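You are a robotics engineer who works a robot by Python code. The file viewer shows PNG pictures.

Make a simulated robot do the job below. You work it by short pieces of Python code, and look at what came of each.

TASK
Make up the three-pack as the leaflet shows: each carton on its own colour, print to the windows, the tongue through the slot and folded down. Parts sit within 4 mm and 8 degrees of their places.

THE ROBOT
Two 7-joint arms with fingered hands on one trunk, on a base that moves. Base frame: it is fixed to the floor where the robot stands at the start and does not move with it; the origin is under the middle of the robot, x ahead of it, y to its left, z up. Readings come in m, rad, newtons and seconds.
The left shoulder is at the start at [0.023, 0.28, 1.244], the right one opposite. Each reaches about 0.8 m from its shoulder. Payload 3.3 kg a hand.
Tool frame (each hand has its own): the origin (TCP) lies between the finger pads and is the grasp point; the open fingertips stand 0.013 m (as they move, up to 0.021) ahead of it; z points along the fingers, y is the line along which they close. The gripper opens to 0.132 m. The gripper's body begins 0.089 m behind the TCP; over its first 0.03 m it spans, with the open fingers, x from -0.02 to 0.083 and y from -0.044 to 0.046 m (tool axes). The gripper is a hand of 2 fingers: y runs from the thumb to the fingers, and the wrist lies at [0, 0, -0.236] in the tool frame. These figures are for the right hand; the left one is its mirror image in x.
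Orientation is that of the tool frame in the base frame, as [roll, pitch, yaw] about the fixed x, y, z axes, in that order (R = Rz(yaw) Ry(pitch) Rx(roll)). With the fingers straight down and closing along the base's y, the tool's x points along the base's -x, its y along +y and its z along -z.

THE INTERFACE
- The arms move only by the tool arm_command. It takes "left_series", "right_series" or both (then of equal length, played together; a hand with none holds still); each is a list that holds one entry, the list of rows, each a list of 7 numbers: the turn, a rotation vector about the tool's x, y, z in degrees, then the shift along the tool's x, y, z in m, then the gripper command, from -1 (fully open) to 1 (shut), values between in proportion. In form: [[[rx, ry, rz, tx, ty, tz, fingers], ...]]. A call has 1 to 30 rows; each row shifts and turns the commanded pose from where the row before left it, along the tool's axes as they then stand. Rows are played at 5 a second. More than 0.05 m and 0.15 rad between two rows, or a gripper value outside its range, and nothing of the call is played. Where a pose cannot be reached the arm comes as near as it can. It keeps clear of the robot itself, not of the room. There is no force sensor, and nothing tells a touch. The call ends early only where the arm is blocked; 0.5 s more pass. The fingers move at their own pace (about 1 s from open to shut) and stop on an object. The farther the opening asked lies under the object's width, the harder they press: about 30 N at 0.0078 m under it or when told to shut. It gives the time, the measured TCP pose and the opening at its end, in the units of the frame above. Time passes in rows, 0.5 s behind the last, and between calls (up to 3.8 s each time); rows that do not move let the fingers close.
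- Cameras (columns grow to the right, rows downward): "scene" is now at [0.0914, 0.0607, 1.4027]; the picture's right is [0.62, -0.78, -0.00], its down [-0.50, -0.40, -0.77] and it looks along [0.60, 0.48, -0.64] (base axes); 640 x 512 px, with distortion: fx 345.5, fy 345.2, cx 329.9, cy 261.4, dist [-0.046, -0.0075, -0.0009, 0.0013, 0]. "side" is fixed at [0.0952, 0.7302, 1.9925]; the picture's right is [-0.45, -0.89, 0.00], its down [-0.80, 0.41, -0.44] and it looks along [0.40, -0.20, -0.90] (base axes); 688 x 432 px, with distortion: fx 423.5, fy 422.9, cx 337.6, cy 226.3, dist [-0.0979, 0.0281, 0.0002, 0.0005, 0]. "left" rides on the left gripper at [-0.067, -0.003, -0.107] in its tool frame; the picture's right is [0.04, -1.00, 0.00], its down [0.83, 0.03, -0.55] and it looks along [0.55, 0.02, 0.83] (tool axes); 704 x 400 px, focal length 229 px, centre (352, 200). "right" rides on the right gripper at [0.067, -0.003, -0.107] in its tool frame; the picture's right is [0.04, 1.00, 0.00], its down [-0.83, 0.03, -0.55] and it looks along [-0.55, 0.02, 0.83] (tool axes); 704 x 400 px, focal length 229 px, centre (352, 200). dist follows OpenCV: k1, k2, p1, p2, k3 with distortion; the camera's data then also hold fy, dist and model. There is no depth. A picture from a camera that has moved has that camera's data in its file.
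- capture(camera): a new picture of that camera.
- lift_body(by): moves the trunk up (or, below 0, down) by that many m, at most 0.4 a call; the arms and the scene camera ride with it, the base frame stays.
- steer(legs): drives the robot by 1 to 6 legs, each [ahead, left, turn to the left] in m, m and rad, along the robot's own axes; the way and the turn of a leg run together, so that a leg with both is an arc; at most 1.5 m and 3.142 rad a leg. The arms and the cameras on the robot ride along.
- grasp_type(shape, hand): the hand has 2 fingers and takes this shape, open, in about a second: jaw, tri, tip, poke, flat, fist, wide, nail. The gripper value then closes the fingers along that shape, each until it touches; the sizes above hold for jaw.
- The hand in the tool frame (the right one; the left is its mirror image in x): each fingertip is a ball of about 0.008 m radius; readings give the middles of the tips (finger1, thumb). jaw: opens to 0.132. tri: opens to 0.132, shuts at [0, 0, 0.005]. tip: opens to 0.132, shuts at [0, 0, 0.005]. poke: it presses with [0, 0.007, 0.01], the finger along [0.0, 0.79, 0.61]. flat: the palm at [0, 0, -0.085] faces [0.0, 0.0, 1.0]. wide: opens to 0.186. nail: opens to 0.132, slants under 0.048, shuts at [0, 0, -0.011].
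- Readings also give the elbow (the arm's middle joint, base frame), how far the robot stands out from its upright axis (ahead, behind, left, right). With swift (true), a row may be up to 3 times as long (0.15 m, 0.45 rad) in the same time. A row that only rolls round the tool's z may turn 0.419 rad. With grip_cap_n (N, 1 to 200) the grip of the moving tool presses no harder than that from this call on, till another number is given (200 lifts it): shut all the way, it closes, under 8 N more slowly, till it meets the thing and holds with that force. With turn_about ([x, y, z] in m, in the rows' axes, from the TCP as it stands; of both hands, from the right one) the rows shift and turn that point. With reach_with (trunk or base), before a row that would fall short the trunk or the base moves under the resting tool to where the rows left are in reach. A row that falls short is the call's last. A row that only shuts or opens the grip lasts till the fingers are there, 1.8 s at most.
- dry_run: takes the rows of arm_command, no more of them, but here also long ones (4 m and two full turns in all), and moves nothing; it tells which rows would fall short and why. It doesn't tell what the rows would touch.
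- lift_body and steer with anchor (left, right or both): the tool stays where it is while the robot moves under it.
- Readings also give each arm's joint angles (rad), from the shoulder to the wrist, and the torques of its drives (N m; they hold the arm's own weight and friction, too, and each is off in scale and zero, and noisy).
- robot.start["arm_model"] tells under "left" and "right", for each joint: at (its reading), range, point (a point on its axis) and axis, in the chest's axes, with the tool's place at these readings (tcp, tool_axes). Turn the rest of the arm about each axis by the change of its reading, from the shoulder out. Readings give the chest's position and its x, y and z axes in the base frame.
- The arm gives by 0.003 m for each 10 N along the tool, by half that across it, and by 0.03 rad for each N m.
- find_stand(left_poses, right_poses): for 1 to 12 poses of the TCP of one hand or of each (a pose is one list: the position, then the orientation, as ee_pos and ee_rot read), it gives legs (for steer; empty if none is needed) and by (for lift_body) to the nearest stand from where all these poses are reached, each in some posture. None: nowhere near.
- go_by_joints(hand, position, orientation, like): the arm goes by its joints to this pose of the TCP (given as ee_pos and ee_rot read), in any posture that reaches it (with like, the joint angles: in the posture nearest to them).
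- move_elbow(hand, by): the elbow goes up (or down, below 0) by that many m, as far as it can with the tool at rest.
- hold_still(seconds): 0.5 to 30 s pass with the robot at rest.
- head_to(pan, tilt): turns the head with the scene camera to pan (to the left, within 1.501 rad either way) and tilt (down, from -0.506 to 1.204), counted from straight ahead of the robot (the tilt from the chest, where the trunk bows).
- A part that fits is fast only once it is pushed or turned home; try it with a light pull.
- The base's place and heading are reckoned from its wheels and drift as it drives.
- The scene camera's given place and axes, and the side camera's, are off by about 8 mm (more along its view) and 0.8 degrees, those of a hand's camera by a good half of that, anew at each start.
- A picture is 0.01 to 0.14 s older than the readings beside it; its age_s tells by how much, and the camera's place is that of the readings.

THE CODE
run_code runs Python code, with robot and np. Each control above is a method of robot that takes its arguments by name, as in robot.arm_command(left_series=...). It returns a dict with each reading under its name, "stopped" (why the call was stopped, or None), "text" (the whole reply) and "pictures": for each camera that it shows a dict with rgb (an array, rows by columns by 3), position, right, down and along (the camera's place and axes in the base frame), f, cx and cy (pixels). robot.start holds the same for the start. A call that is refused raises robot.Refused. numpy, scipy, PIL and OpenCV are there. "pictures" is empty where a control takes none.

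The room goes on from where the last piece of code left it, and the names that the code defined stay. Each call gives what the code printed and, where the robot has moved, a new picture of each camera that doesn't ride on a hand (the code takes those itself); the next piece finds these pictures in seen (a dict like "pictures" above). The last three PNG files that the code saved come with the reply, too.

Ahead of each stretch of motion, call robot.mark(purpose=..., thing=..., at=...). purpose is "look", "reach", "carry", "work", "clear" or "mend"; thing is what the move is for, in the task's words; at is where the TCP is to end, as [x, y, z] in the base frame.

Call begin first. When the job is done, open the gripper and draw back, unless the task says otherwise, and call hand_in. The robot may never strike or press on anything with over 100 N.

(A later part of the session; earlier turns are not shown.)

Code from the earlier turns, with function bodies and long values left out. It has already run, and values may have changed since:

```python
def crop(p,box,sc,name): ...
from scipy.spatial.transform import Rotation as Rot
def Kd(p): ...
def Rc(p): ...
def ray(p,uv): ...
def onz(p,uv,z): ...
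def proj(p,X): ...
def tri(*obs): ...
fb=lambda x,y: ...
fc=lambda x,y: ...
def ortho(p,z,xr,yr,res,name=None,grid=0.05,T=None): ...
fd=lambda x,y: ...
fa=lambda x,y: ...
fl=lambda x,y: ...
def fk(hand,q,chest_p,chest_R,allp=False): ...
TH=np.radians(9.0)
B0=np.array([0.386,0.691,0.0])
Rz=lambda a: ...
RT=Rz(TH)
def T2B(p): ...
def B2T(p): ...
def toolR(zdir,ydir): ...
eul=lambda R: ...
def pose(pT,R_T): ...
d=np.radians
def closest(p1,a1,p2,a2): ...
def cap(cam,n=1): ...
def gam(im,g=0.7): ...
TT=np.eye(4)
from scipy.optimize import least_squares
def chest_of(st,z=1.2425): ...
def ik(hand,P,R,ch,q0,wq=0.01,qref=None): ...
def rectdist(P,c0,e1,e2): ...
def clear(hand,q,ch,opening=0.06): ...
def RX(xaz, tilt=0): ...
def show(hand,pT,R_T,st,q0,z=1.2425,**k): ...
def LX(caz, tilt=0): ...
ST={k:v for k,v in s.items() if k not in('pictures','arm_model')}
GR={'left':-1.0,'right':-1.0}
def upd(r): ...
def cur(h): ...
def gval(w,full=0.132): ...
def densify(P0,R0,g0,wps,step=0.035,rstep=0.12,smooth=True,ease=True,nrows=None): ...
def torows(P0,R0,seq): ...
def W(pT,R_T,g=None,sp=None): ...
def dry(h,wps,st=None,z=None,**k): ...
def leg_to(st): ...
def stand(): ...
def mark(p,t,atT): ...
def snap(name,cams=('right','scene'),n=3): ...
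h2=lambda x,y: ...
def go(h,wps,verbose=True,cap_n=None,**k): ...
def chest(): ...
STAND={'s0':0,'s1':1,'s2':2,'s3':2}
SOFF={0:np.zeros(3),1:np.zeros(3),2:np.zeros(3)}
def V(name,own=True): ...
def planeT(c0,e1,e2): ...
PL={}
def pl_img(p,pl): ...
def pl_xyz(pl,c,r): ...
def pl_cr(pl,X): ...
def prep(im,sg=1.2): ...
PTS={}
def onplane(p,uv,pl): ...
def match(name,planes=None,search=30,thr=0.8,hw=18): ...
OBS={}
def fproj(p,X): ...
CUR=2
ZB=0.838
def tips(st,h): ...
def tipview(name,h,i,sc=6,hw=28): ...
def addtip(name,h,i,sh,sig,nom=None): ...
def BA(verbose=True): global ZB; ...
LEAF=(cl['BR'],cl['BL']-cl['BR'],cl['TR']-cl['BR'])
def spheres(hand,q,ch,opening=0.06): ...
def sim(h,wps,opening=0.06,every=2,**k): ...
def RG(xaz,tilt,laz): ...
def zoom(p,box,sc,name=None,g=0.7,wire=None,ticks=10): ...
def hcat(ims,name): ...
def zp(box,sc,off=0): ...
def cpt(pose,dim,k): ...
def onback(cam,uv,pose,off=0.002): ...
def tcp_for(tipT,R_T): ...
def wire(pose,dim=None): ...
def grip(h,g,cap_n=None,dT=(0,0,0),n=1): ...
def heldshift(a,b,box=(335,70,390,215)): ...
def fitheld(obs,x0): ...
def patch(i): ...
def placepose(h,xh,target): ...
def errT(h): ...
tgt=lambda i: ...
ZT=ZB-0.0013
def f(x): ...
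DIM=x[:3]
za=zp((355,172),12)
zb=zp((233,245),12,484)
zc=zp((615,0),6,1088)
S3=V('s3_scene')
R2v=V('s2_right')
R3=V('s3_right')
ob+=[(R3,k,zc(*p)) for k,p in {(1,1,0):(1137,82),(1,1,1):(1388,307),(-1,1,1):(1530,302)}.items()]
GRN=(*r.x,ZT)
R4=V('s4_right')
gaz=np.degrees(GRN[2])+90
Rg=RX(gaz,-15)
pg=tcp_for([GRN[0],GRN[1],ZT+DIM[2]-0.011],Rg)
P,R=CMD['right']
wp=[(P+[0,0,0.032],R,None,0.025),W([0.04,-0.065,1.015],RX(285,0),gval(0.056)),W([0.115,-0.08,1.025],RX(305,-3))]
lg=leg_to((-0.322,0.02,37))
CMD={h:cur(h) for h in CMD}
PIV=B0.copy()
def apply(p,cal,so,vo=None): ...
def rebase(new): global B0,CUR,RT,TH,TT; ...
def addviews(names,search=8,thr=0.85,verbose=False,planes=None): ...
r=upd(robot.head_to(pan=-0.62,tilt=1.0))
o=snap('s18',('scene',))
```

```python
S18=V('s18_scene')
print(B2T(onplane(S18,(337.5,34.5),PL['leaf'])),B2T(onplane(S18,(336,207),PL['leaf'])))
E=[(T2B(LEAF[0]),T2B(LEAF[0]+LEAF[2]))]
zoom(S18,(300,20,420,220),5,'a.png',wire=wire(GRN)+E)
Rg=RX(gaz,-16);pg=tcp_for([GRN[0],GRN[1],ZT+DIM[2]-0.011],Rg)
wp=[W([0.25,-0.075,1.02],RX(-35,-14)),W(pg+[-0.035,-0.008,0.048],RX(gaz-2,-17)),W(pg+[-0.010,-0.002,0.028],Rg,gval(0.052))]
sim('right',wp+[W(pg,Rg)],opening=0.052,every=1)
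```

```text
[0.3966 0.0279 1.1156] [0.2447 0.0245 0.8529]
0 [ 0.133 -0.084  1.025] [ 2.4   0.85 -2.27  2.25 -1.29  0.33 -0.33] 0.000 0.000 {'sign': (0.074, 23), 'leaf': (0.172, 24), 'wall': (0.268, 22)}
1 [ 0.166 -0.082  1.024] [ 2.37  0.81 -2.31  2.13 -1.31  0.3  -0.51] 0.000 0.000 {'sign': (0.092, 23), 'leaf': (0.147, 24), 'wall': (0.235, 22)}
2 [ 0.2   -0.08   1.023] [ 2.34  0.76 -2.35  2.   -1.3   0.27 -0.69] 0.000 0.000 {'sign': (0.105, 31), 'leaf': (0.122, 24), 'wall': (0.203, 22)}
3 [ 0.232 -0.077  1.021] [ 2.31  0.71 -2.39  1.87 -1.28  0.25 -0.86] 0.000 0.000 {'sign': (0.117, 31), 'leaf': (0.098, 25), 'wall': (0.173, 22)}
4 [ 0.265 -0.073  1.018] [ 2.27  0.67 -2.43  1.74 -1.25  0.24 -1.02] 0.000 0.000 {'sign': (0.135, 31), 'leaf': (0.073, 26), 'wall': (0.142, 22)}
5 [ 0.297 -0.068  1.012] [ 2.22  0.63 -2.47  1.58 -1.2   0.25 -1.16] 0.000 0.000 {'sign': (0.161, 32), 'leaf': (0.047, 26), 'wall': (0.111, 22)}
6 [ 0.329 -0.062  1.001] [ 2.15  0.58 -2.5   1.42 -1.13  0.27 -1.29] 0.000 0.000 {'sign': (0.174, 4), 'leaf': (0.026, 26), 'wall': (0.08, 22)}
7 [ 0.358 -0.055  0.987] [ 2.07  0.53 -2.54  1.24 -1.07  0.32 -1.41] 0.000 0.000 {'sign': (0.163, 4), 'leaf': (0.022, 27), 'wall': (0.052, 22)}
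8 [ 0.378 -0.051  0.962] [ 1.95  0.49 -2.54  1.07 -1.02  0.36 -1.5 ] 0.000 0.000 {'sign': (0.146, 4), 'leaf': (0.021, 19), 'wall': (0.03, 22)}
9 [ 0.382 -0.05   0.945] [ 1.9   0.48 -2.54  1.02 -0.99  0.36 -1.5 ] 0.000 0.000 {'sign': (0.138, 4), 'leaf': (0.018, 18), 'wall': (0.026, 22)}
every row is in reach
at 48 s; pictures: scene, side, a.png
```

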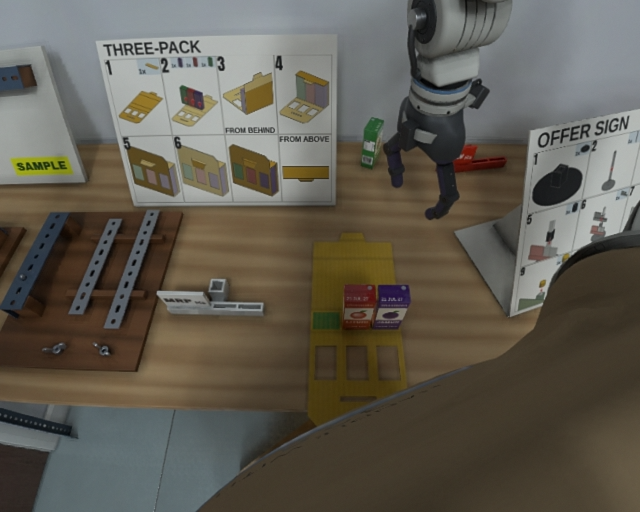

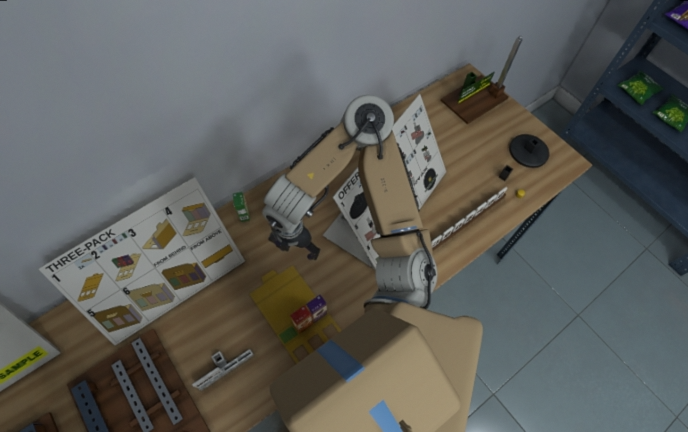

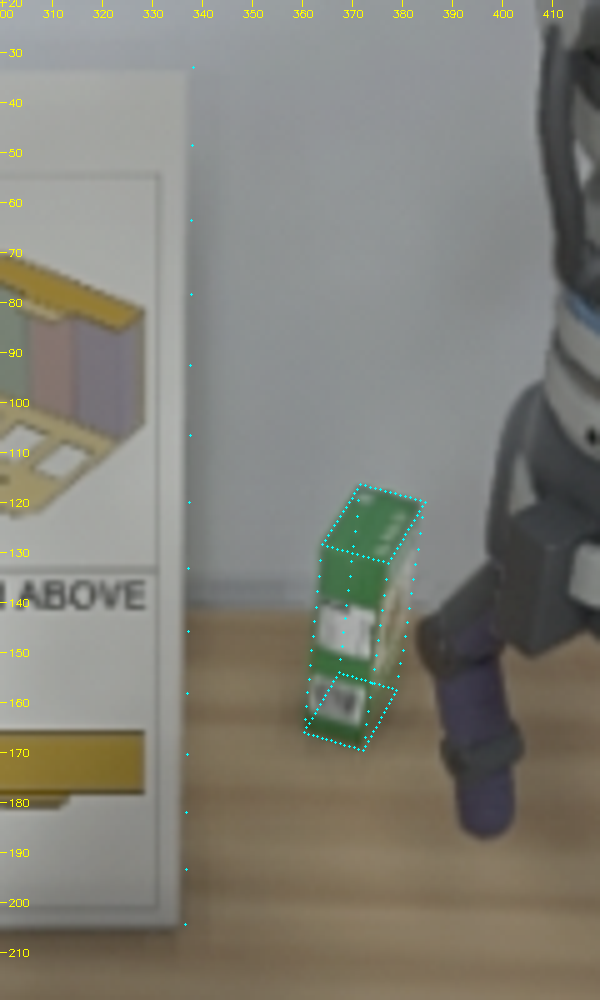

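```python
mark('reach','green carton',pg)
r=go('right',[wp[0],W(pg+[-0.028,-0.006,0.042],RX(gaz-1,-17),gval(0.052),0.025)])
print(clear('right',ST['right_joint angles'],chest(),0.052))
o=snap('s19',('right','scene','side'));STAND['s19']=3
zoom(V('s19_right'),(150,0,550,400),3,'a.png',wire=wire(GRN)+E,ticks=50)
hcat([zoom(V('s19_scene'),(280,0,440,200),4,ticks=20),zoom(V('s19_side'),(180,120,320,270),5,ticks=20)],'b.png')
```

```text
right n=10 t=50.8 T [ 0.3521 -0.0561  0.9886] err [-1.8 -0.1  1.5] rot [-0.11 -0.03  0.03] w 0.0526 q [2.021, 0.609, -2.346, 1.264, -1.21, 0.192, -1.478] elbow [ 0.141 -0.172  1.335] chest [0.0705, 0.6625, 1.243]
{'sign': (0.15, 4), 'leaf': (0.022, 26), 'wall': (0.058, 22)}
at 51 s; pictures: scene, side, a.png, b.png
```

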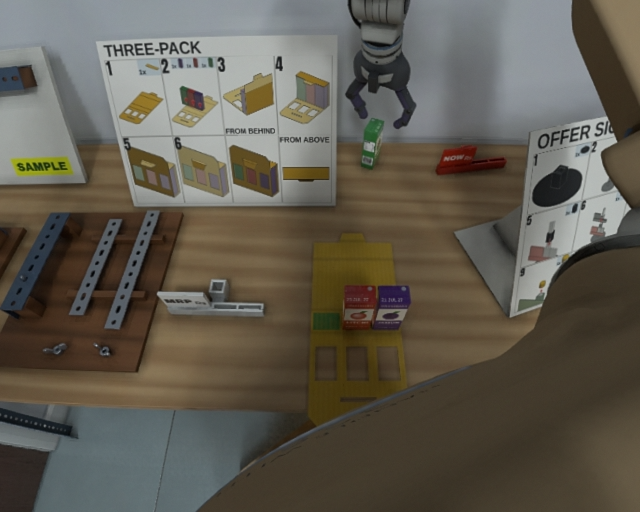

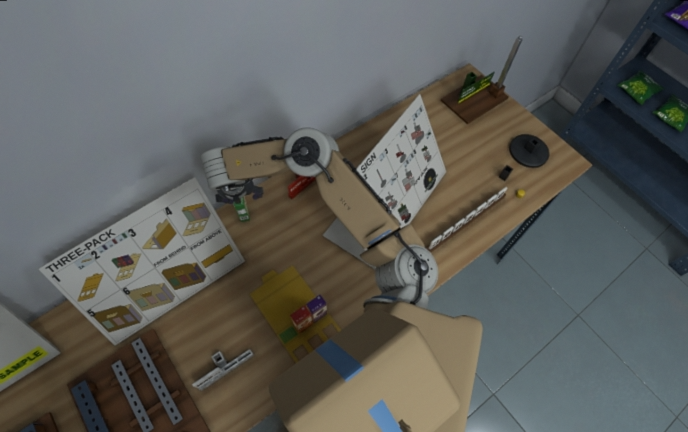

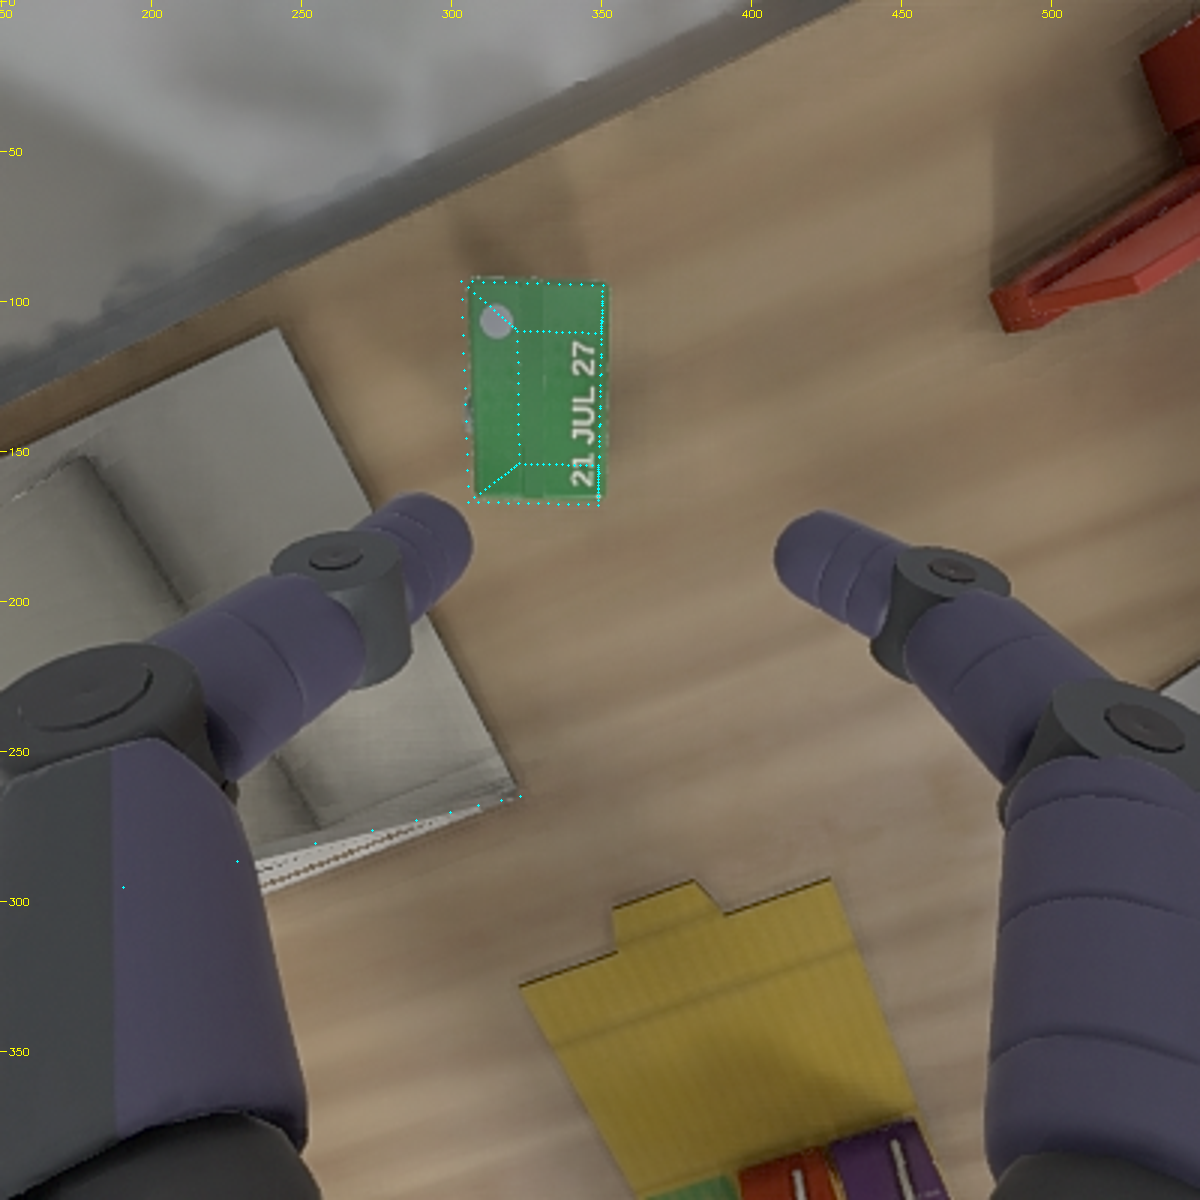

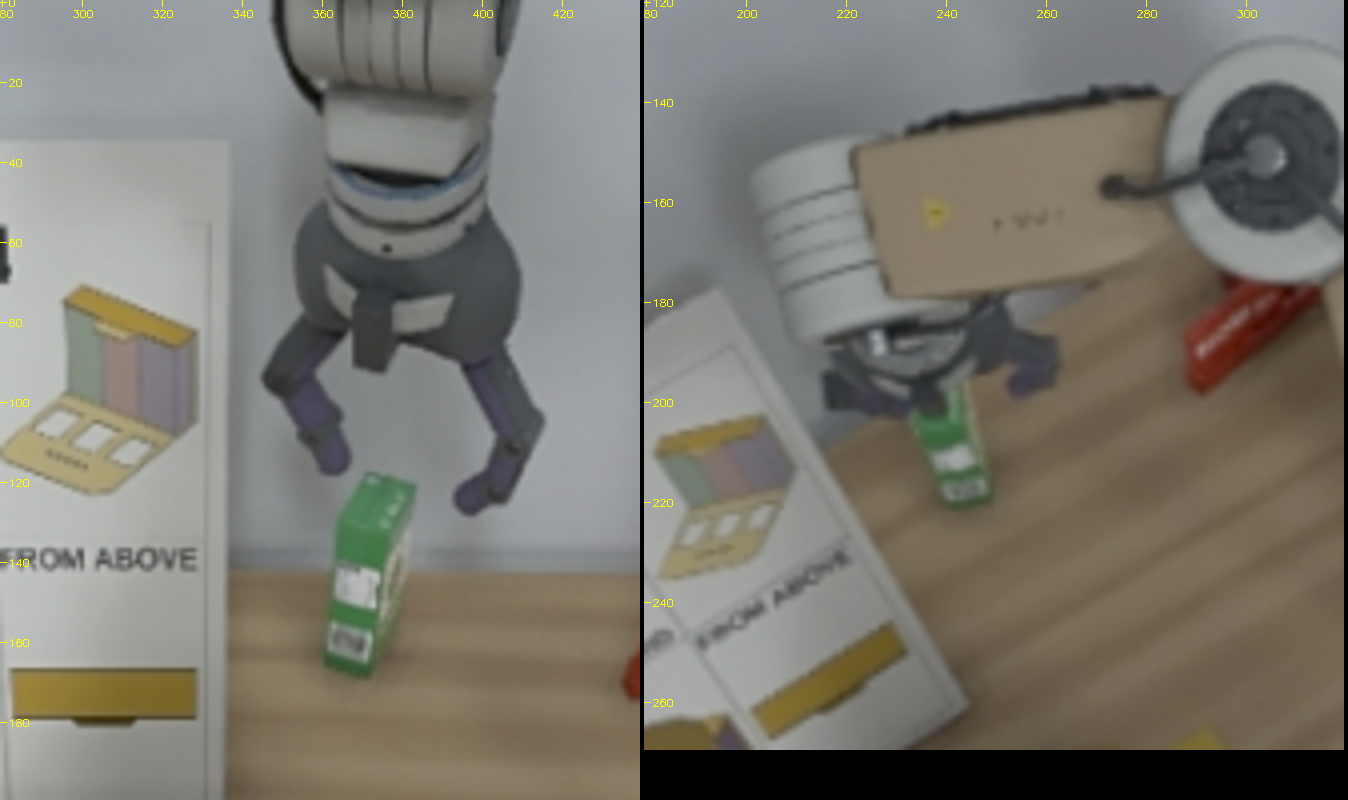

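```python
R19=V('s19_right');za=zp((150,0),3)
ob=[(R19,k,za(*p)) for k,p in {(-1,1,1):(470,275),(1,1,1):(609,283),(-1,-1,1):(472,497),(1,-1,1):(606,501)}.items()]
r=least_squares(lambda x:np.concatenate([proj(c,cpt((*x,ZT),DIM,k))[0]-uv for c,k,uv in ob]),GRN[:3],x_scale=0.01);GRN=(*r.x,ZT);print(r.x[:2],np.degrees(r.x[2]),r.fun.round(1))
gaz=np.degrees(GRN[2])+90
Rg=RX(gaz,-17);pg=tcp_for([GRN[0],GRN[1],ZT+DIM[2]-0.0095],Rg)-0.001*Rg[:,1];print(pg)
e=errT('right')*[0.5,0.5,1]
mark('reach','green carton',pg)
r=go('right',[W(pg-e+[-0.006,0.001,0.02],Rg,gval(0.05),0.02),W(pg-e,Rg,gval(0.046),0.012)])
print(clear('right',ST['right_joint angles'],chest(),0.046))
r=grip('right',1.0,15,n=3)
o=snap('s20',('right',),2);STAND['s20']=3;zg=B2T(cur('right')[0])[2]
zoom(V('s20_right'),(280,80,440,260),5,'a.png',wire=wire(GRN))
```

```text
[ 0.3833 -0.0522] -113.7705237591568 [-0.3  0.3  0.6 -0.5  0.5  0.1 -0.8  0.1]
[ 0.3823 -0.0507  0.9466]
right n=5 t=52.2 T [ 0.3833 -0.0496  0.9461] err [0.1 1.1 0.9] rot [-0.08 -0.11 -0.04] w 0.0454 q [1.827, 0.548, -2.267, 0.972, -1.178, 0.185, -1.635] elbow [ 0.147 -0.147  1.286] chest [0.0709, 0.6622, 1.2412]
{'sign': (0.121, 4), 'leaf': (0.021, 18), 'wall': (0.028, 22)}
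t 53.8 stop None w 0.0305 tips [[-0.0001, 0.0237, 0.0054], [0.0003, -0.0218, 0.004]] T [ 0.3832 -0.0496  0.9461]
at 54 s; pictures: scene, side, a.png
```

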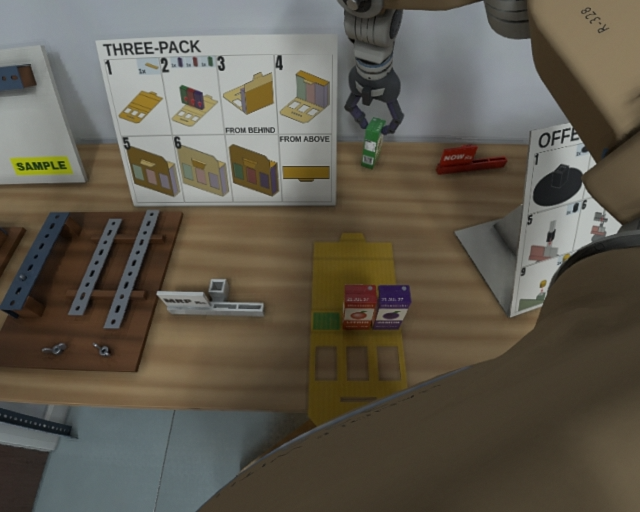

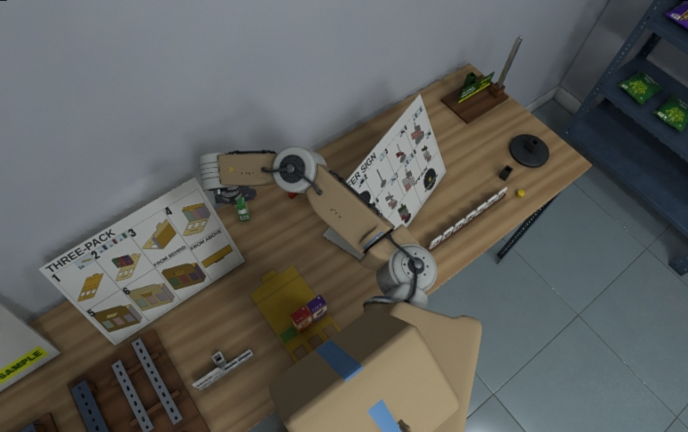

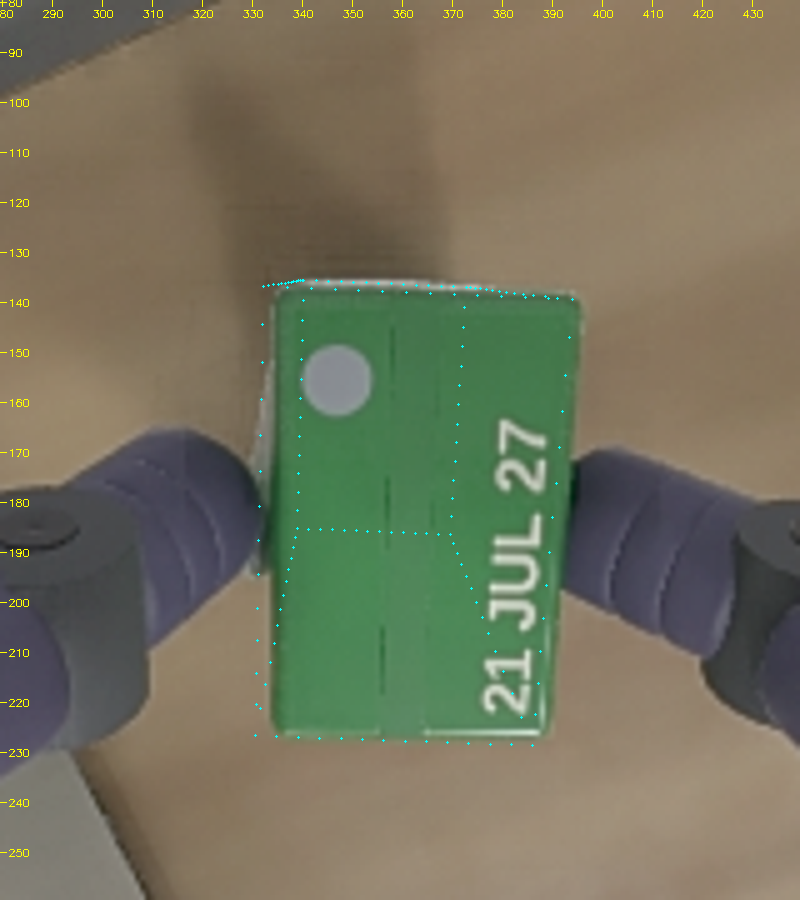

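```python
mark('carry','green carton',patch(1)+[0,0,0.094])
wp=[W([0.377,-0.052,0.963],RX(gaz,-17),None,0.018),W([0.31,-0.062,0.975],RX(-28,-17)),W([0.18,-0.02,0.978],RX(-52,-17)),W([0.07,0.045,0.972],RX(-78,-17)),W([-0.001,0.053,0.961],RX(270.7,-17),None,0.028)]
sim('right',wp,opening=0.03,every=3)
r=go('right',wp)
o=snap('s21',('right','scene'));STAND['s21']=3
addviews(['s21_right','s21_scene'])
R21=V('s21_right');S21=V('s21_scene')
hcat([zoom(R21,(315,70,415,240),6),zoom(S21,(280,265,360,345),10,wire=wire(tgt(1))[:4])],'a.png')
```

```text
0 [ 0.382 -0.051  0.955] [ 1.84  0.54 -2.27  0.97 -1.19  0.2  -1.64] 0.000 0.000 {'sign': (0.125, 4), 'leaf': (0.019, 18), 'wall': (0.028, 22)}
3 [ 0.3   -0.06   0.975] [ 1.99  0.7  -2.17  1.53 -1.36  0.04 -1.21] 0.000 0.000 {'sign': (0.137, 4), 'leaf': (0.032, 26), 'wall': (0.111, 22)}
6 [ 0.204 -0.03   0.978] [ 2.02  0.55 -2.14  1.82 -1.44  0.14 -0.51] 0.000 0.000 {'sign': (0.159, 4), 'leaf': (0.081, 24), 'wall': (0.211, 22)}
9 [0.118 0.02  0.976] [ 1.99  0.31 -2.06  1.84 -1.44  0.31  0.07] 0.000 0.000 {'sign': (0.184, 3), 'leaf': (0.142, 24), 'wall': (0.282, 5)}
12 [0.037 0.05  0.968] [ 1.92  0.15 -1.94  1.87 -1.43  0.4   0.57] 0.000 0.000 {'sign': (0.195, 3), 'leaf': (0.205, 26), 'wall': (0.3, 5)}
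14 [-0.001  0.053  0.961] [ 1.88  0.11 -1.88  1.92 -1.42  0.4   0.8 ] 0.000 0.000 {'sign': (0.197, 3), 'leaf': (0.233, 26), 'wall': (0.306, 5)}
every row is in reach
right n=15 t=58.4 T [-0.0023  0.0528  0.9622] err [-1.3 -0.2  1.2] rot [-0.19  0.25 -0.01] w 0.0283 q [2.007, 0.072, -2.035, 1.963, -1.22, 0.464, 0.846] elbow [ 0.077 -0.027  1.349] chest [0.0694, 0.6627, 1.2434]
s21_right {'blank': 8, 'sign': 0, 'leaf': 0}
s21_scene {'blank': 14, 'sign': 4, 'leaf': 18}
at 58 s; pictures: scene, side, a.png
```

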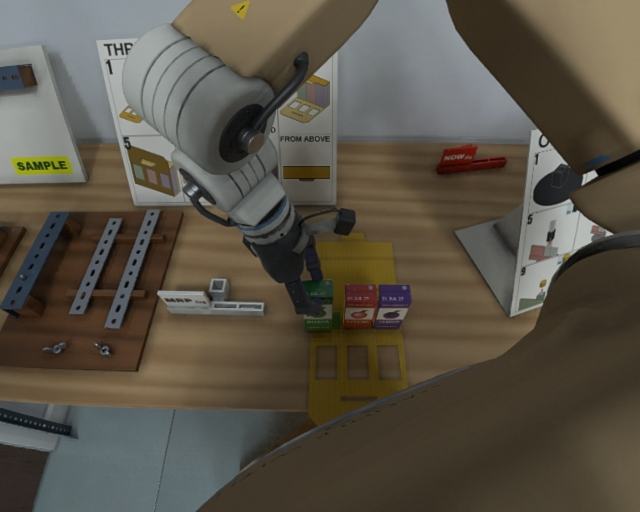

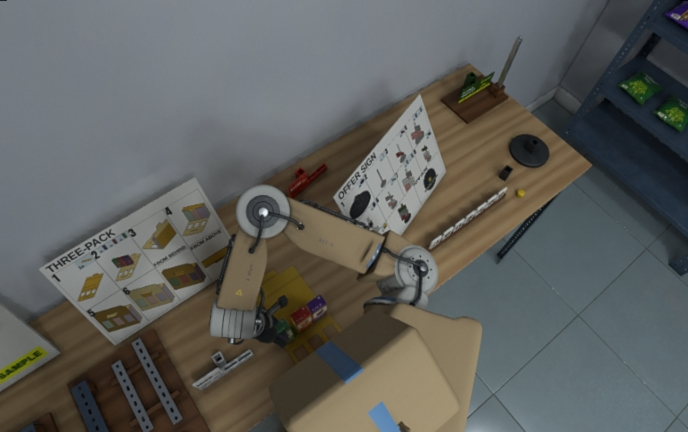

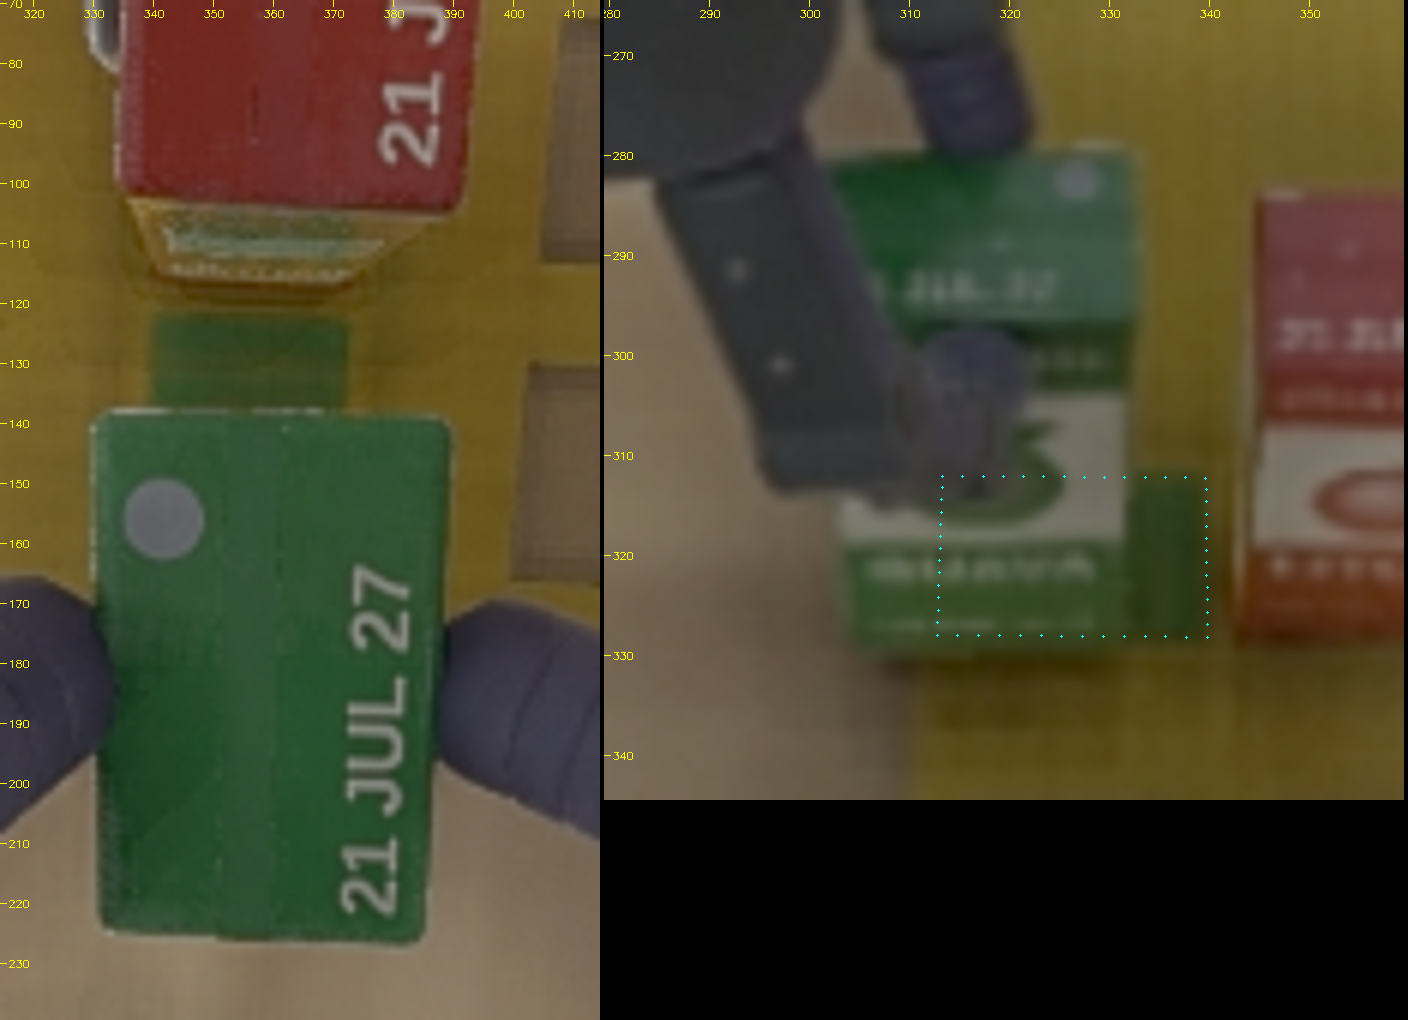

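```python
za=zp((315,70),6);zb=zp((280,265),10,604)
oh=[(R21,k,za(*p)) for k,p in {(-1,1,1):(90,407),(1,1,1):(454,416),(-1,-1,1):(98,935),(1,-1,1):(425,946)}.items()]
os_=[(S21,k,zb(*p)) for k,p in {(-1,1,1):(1141,144),(1,1,1):(1138,319),(1,1,0):(1119,650),(1,-1,0):(848,650)}.items()]
xh=fitheld(oh+os_,[0,0.05,0.87])
pp,Rp=placepose('right',xh,patch(1));print(pp,np.degrees(Rot.from_matrix(Rp@RX(270.7,-17).T).as_rotvec()),zg)
```

```text
bottom centre [-0.0129  0.0533  0.8664] rot deg [1.05 5.27 2.28] res [ 0.3  0.3 -0.  -0.4 -0.2 -0.2 -0.1  0.2 -0.6  0.3  0.3 -0.2  0.4 -0.2 -0.3  0. ]
[-0.003   0.0403  0.9504] [-1.2083 -5.0276 -1.6   ] 0.9461
at 58 s; pictures: none, as the robot has not moved
```

```python
mark('carry','green carton',pp)
e=errT('right')
r=go('right',[W(pp-e+[0,0.004,0.008],Rp,None,0.008),W(pp-e+[0,0.0005,0.003],Rp,None,0.006)],rstep=0.05)
o=snap('s22',('right','scene'));STAND['s22']=3
addviews(['s22_right','s22_scene'])
hcat([zoom(V('s22_right'),(315,70,415,240),6,wire=wire(tgt(1))+wire(tgt(0))[4:8]),zoom(V('s22_scene'),(280,265,360,345),10,wire=wire(tgt(1)))],'a.png')
```

```text
right n=4 t=59.6 T [-0.0022  0.0415  0.9536] err [-0.6  0.5  1.4] rot [-0.27 -0.11 -0.07] w 0.0283 q [1.993, 0.024, -2.04, 2.014, -1.251, 0.407, 0.974] elbow [ 0.07  -0.016  1.35 ] chest [0.0694, 0.6627, 1.2434]
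s22_right {'blank': 8, 'sign': 0, 'leaf': 1}
s22_scene {'blank': 13, 'sign': 4, 'leaf': 21}
at 60 s; pictures: scene, side, a.png
```

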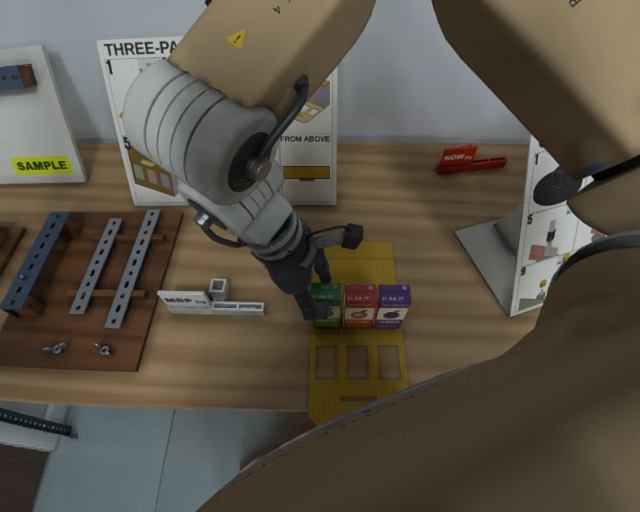

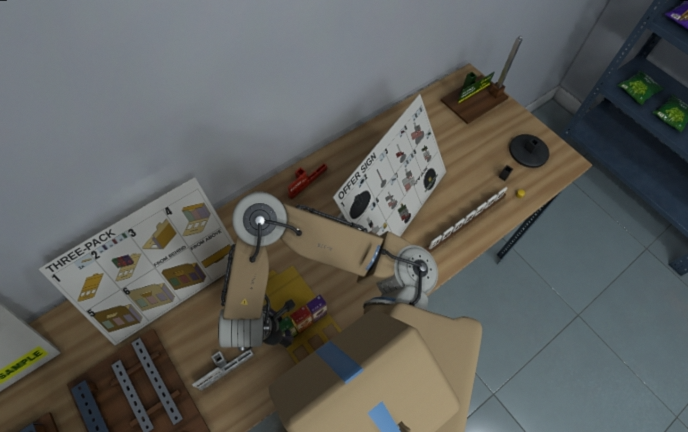

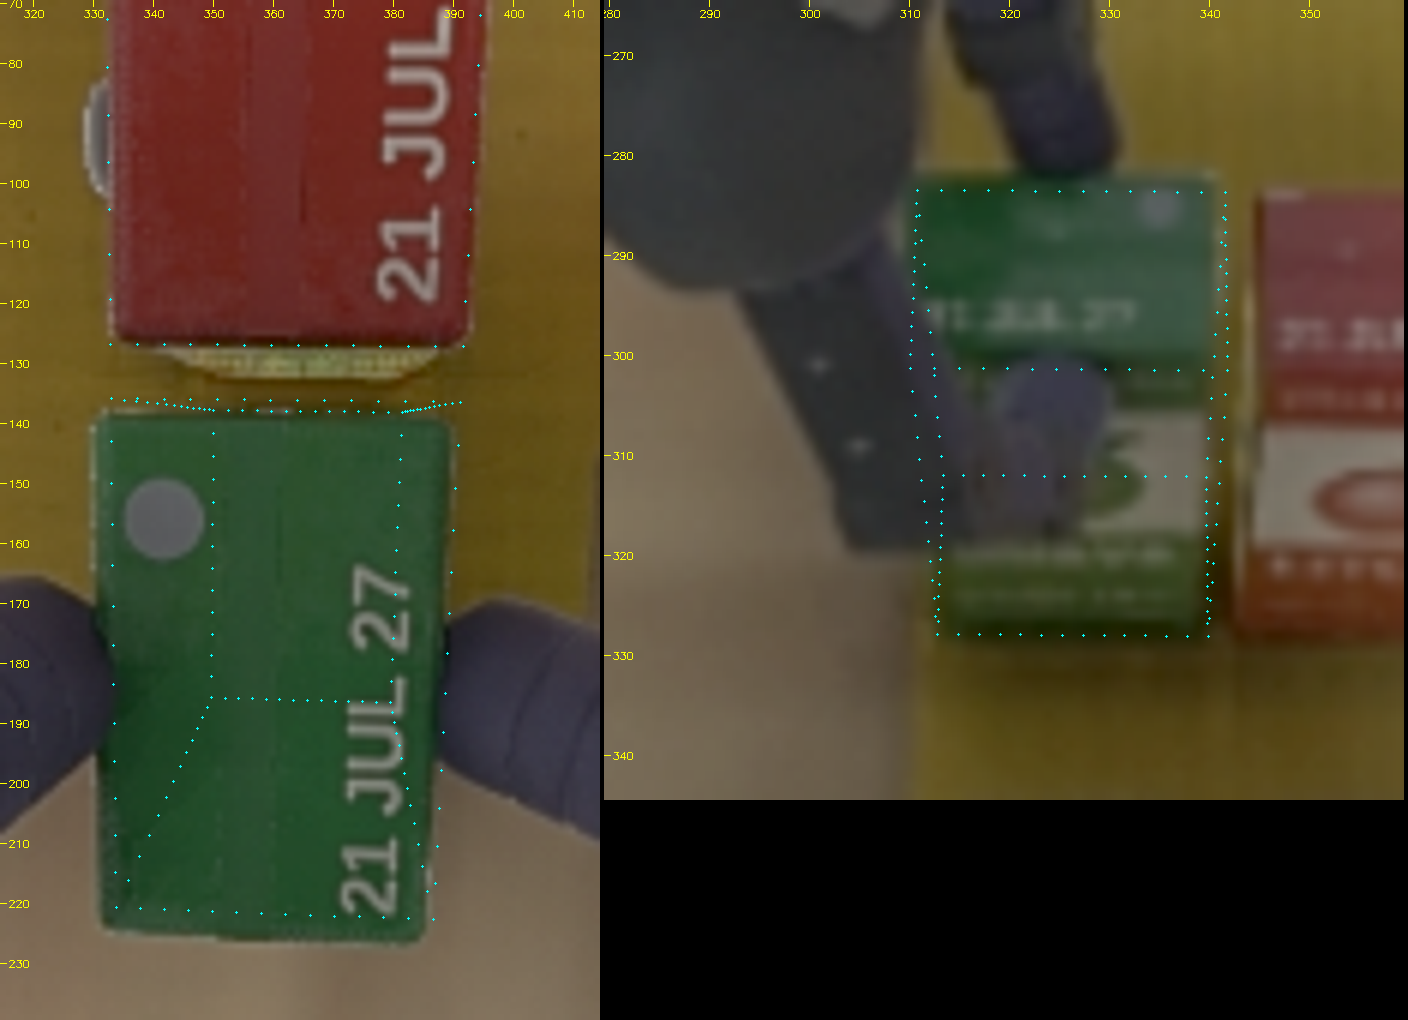

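```python
P,R=CMD['right']
r=go('right',[(P+RT@[-0.001,-0.001,-0.0042],R,None,0.005)])
mark('clear','green carton',[0.0,0.045,0.99])
r=grip('right',gval(0.052),n=2)
o=snap('s23',('right',));STAND['s23']=3
P,R=CMD['right']
mark('reach','tongue of the blank',[0.172,-0.007,0.86])
wp=[(P+RT@[0,0.004,0.032],R,None,0.025),W([0.07,0.03,0.995],RX(300,-10)),W([0.15,0.0,0.965],RX(345,-2)),W([0.171,-0.0073,0.925],RX(360.7,0))]
sim('right',wp,every=3)
r=go('right',wp,rstep=0.135)
r=upd(robot.grasp_type(shape='nail',hand='right'));GR['right']=-1.0;print(r['right_gripper_width'],r['right_fingertips'],r['right_ee_pos'])
o=snap('s24',('right','scene'));STAND['s24']=3
addviews(['s24_right','s24_scene'])
hcat([zoom(V('s24_scene'),(295,270,425,340),9,wire=wire(tgt(1))+wire(tgt(0))+wire(tgt(-1)))],'a.png')
crop(gam(o['right']['rgb']),(0,0,704,400),2,'b.png')
```

```text
right n=1 t=60.1 T [-0.0028  0.0404  0.9502] err [-0.1  0.4  2.2] rot [-0.27 -0.11 -0.07] w 0.0283 q [1.986, 0.024, -2.044, 2.019, -1.248, 0.396, 0.981] elbow [ 0.07  -0.017  1.346] chest [0.0692, 0.6627, 1.2434]
t 61.5 stop None w 0.0531 tips [[0.0003, 0.0339, 0.0056], [0.0002, -0.0347, 0.004]] T [-0.003   0.0407  0.95  ]
0 [-0.003  0.042  0.963] [ 2.01  0.03 -2.03  2.01 -1.26  0.43  0.96] 0.000 0.000 {'sign': (0.222, 2), 'leaf': (0.228, 24), 'wall': (0.33, 5)}
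3 [0.022 0.039 0.991] [ 2.11  0.15 -2.02  2.08 -1.24  0.42  0.66] 0.000 0.000 {'sign': (0.221, 2), 'leaf': (0.22, 24), 'wall': (0.319, 5)}
6 [0.076 0.029 0.995] [ 2.16  0.34 -2.12  2.09 -1.19  0.34  0.12] 0.000 0.000 {'sign': (0.192, 23), 'leaf': (0.178, 24), 'wall': (0.294, 5)}
9 [0.115 0.015 0.986] [ 2.17  0.48 -2.21  2.07 -1.14  0.27 -0.39] 0.000 0.000 {'sign': (0.179, 23), 'leaf': (0.149, 24), 'wall': (0.277, 22)}
12 [0.148 0.001 0.967] [ 2.15  0.6  -2.31  1.99 -1.06  0.23 -0.93] 0.000 0.000 {'sign': (0.176, 31), 'leaf': (0.121, 24), 'wall': (0.23, 22)}
15 [ 0.171 -0.007  0.925] [ 2.06  0.62 -2.4   1.87 -0.95  0.21 -1.36] 0.000 0.000 {'sign': (0.155, 4), 'leaf': (0.084, 22), 'wall': (0.201, 23)}
every row is in reach
right n=15 t=65.5 T [ 0.1692 -0.0062  0.9278] err [-1.8  1.1  2.8] rot [-0.26 -0.   -0.2 ] w 0.0527 q [1.969, 0.696, -2.215, 1.866, -1.117, 0.168, -1.396] elbow [ 0.145 -0.191  1.32 ] chest [0.0703, 0.6612, 1.2433]
0.1262 [[0.0002, 0.0732, 0.0055], [0.0003, -0.0737, 0.0052]] [0.555, 0.7122, 0.9277]
s24_right {'blank': 0, 'sign': 0, 'leaf': 0}
s24_scene {'blank': 18, 'sign': 17, 'leaf': 42}
at 66 s; pictures: scene, side, a.png, b.png
```

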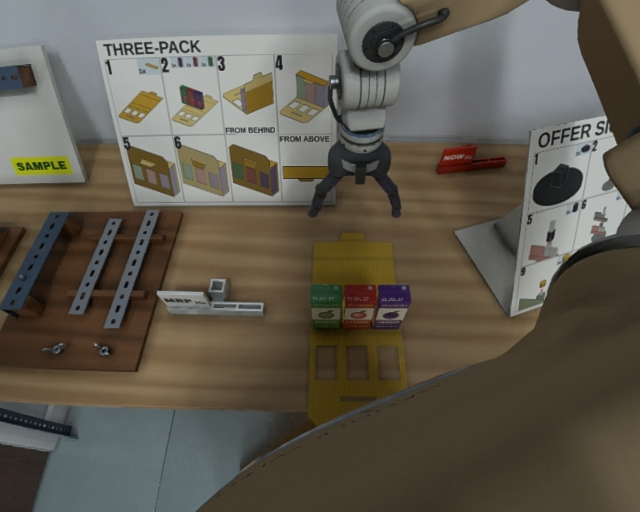

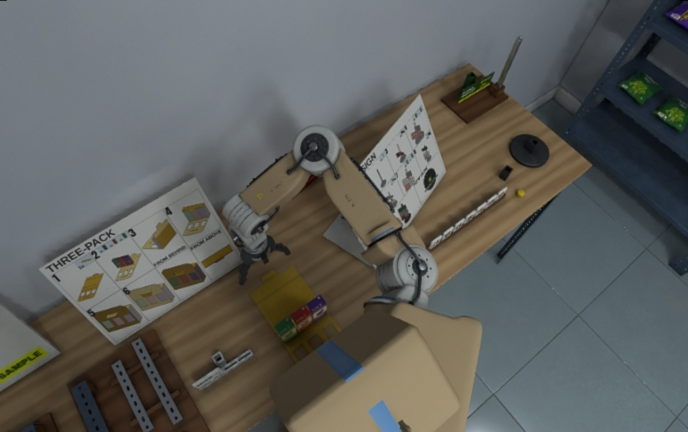

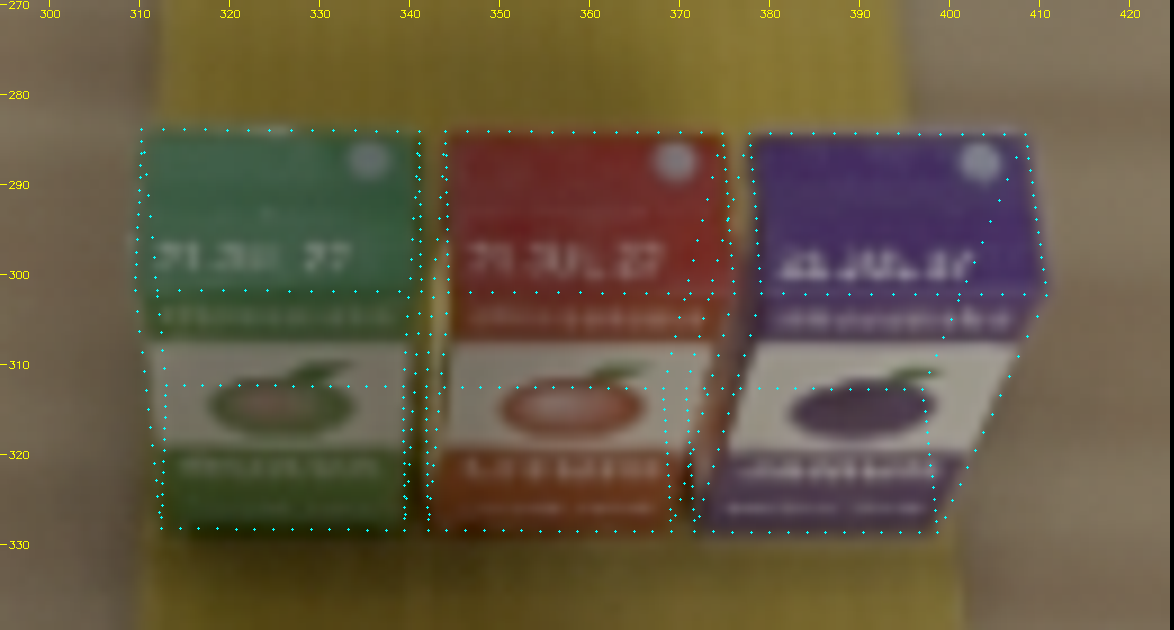

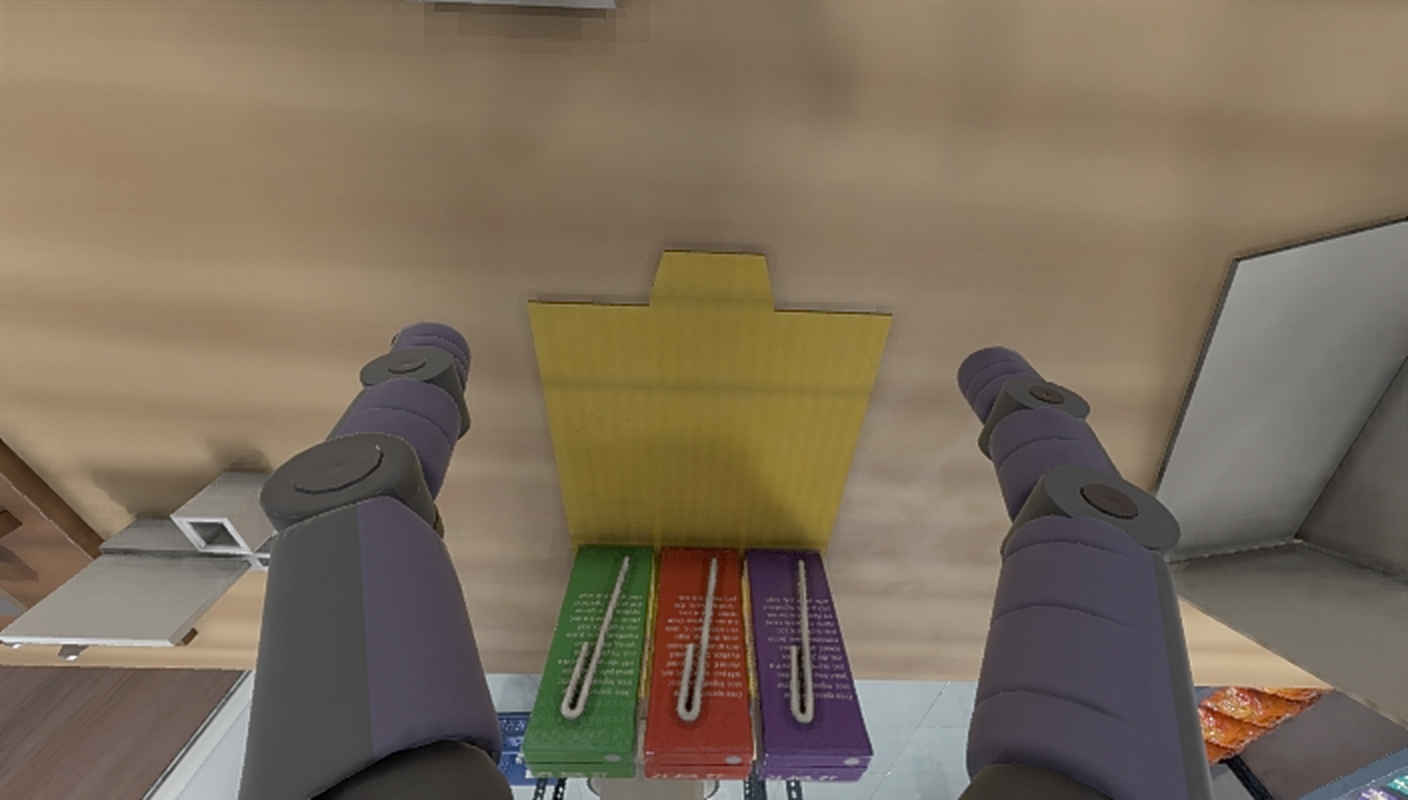

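```python
R24=V('s24_right')
for nm,p in dict(tL=(665,251),tR=(765,255),bL=(650,305),bR=(775,310),lidL=(528,302),lidR=(891,316)).items(): print(nm,B2T(onz(R24,h2(*p),ZB)))
mark('reach','tongue of the blank',[0.172,-0.007,0.866])
r=go('right',[W([0.173,-0.0075,0.884],RX(360.7,0),gval(0.047),0.01)])
print(ST['right_fingertips'])
o=snap('s25',('right','scene'));STAND['s25']=3
hcat([zoom(V('s25_right'),(240,100,480,280),4,ticks=20),zoom(V('s25_scene'),(315,180,395,260),7)],'a.png')
```

```text
tL [0.1791 0.0117 0.8538]
tR [ 0.1796 -0.026   0.8538]
bL [0.1575 0.0176 0.8538]
bR [ 0.158  -0.0328  0.8538]
lidL [0.1562 0.0662 0.8538]
lidR [ 0.1578 -0.0804  0.8538]
right n=6 t=68.1 T [ 0.1718 -0.0063  0.8871] err [-1.2  1.2  3.1] rot [-0.26 -0.   -0.2 ] w 0.062 q [1.836, 0.689, -2.199, 1.805, -1.077, 0.082, -1.435] elbow [ 0.153 -0.186  1.287] chest [0.0703, 0.6612, 1.2438]
[[0.0002, 0.0336, -0.0063], [0.0003, -0.0445, 0.0037]]
at 69 s; pictures: scene, side, a.png
```

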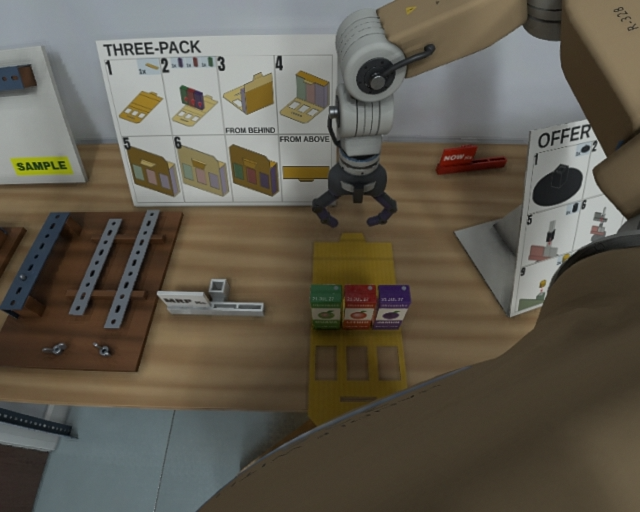

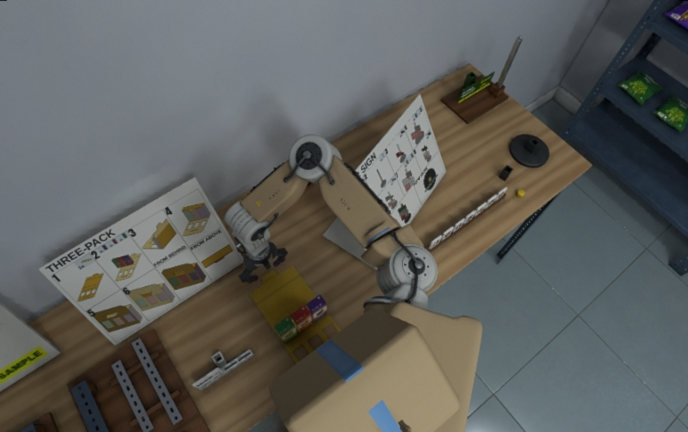

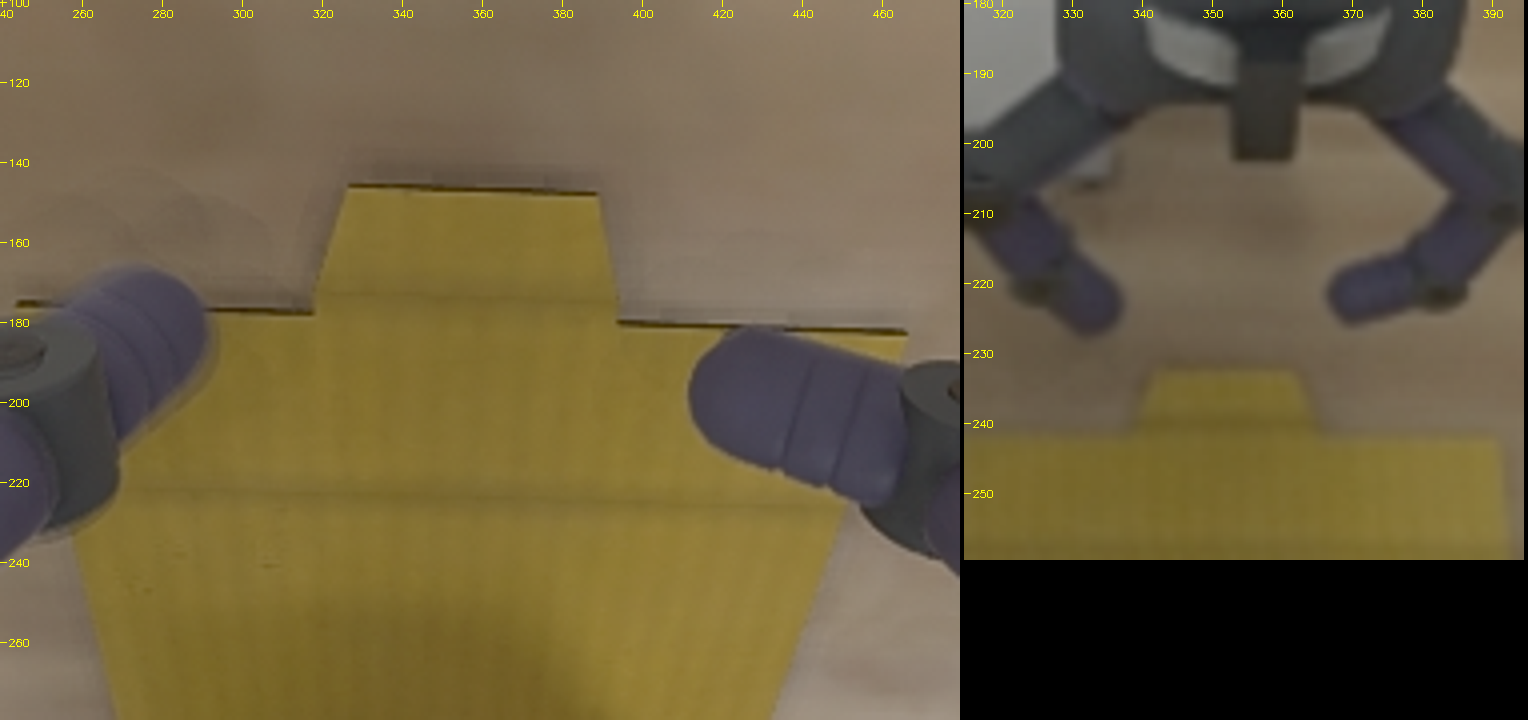

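```python
r=upd(robot.hold_still(seconds=0.5));print(r['right_gripper_width'],r['right_fingertips'],B2T(r['right_ee_pos']))
o=snap('s25',('right','scene'))
hcat([zoom(V('s25_right'),(240,100,480,280),4,ticks=20),zoom(V('s25_scene'),(310,170,402,260),7)],'a.png')
print(B2T(tips(ST,'right')))
```

```text
0.047 [[-0.0003, 0.0292, -0.0114], [0.0, -0.0331, -0.0087]] [ 0.1718 -0.0062  0.8871]
[[ 0.1718 -0.0354  0.8986]
 [ 0.1715  0.0269  0.8956]]
at 69 s; pictures: scene, side, a.png
```

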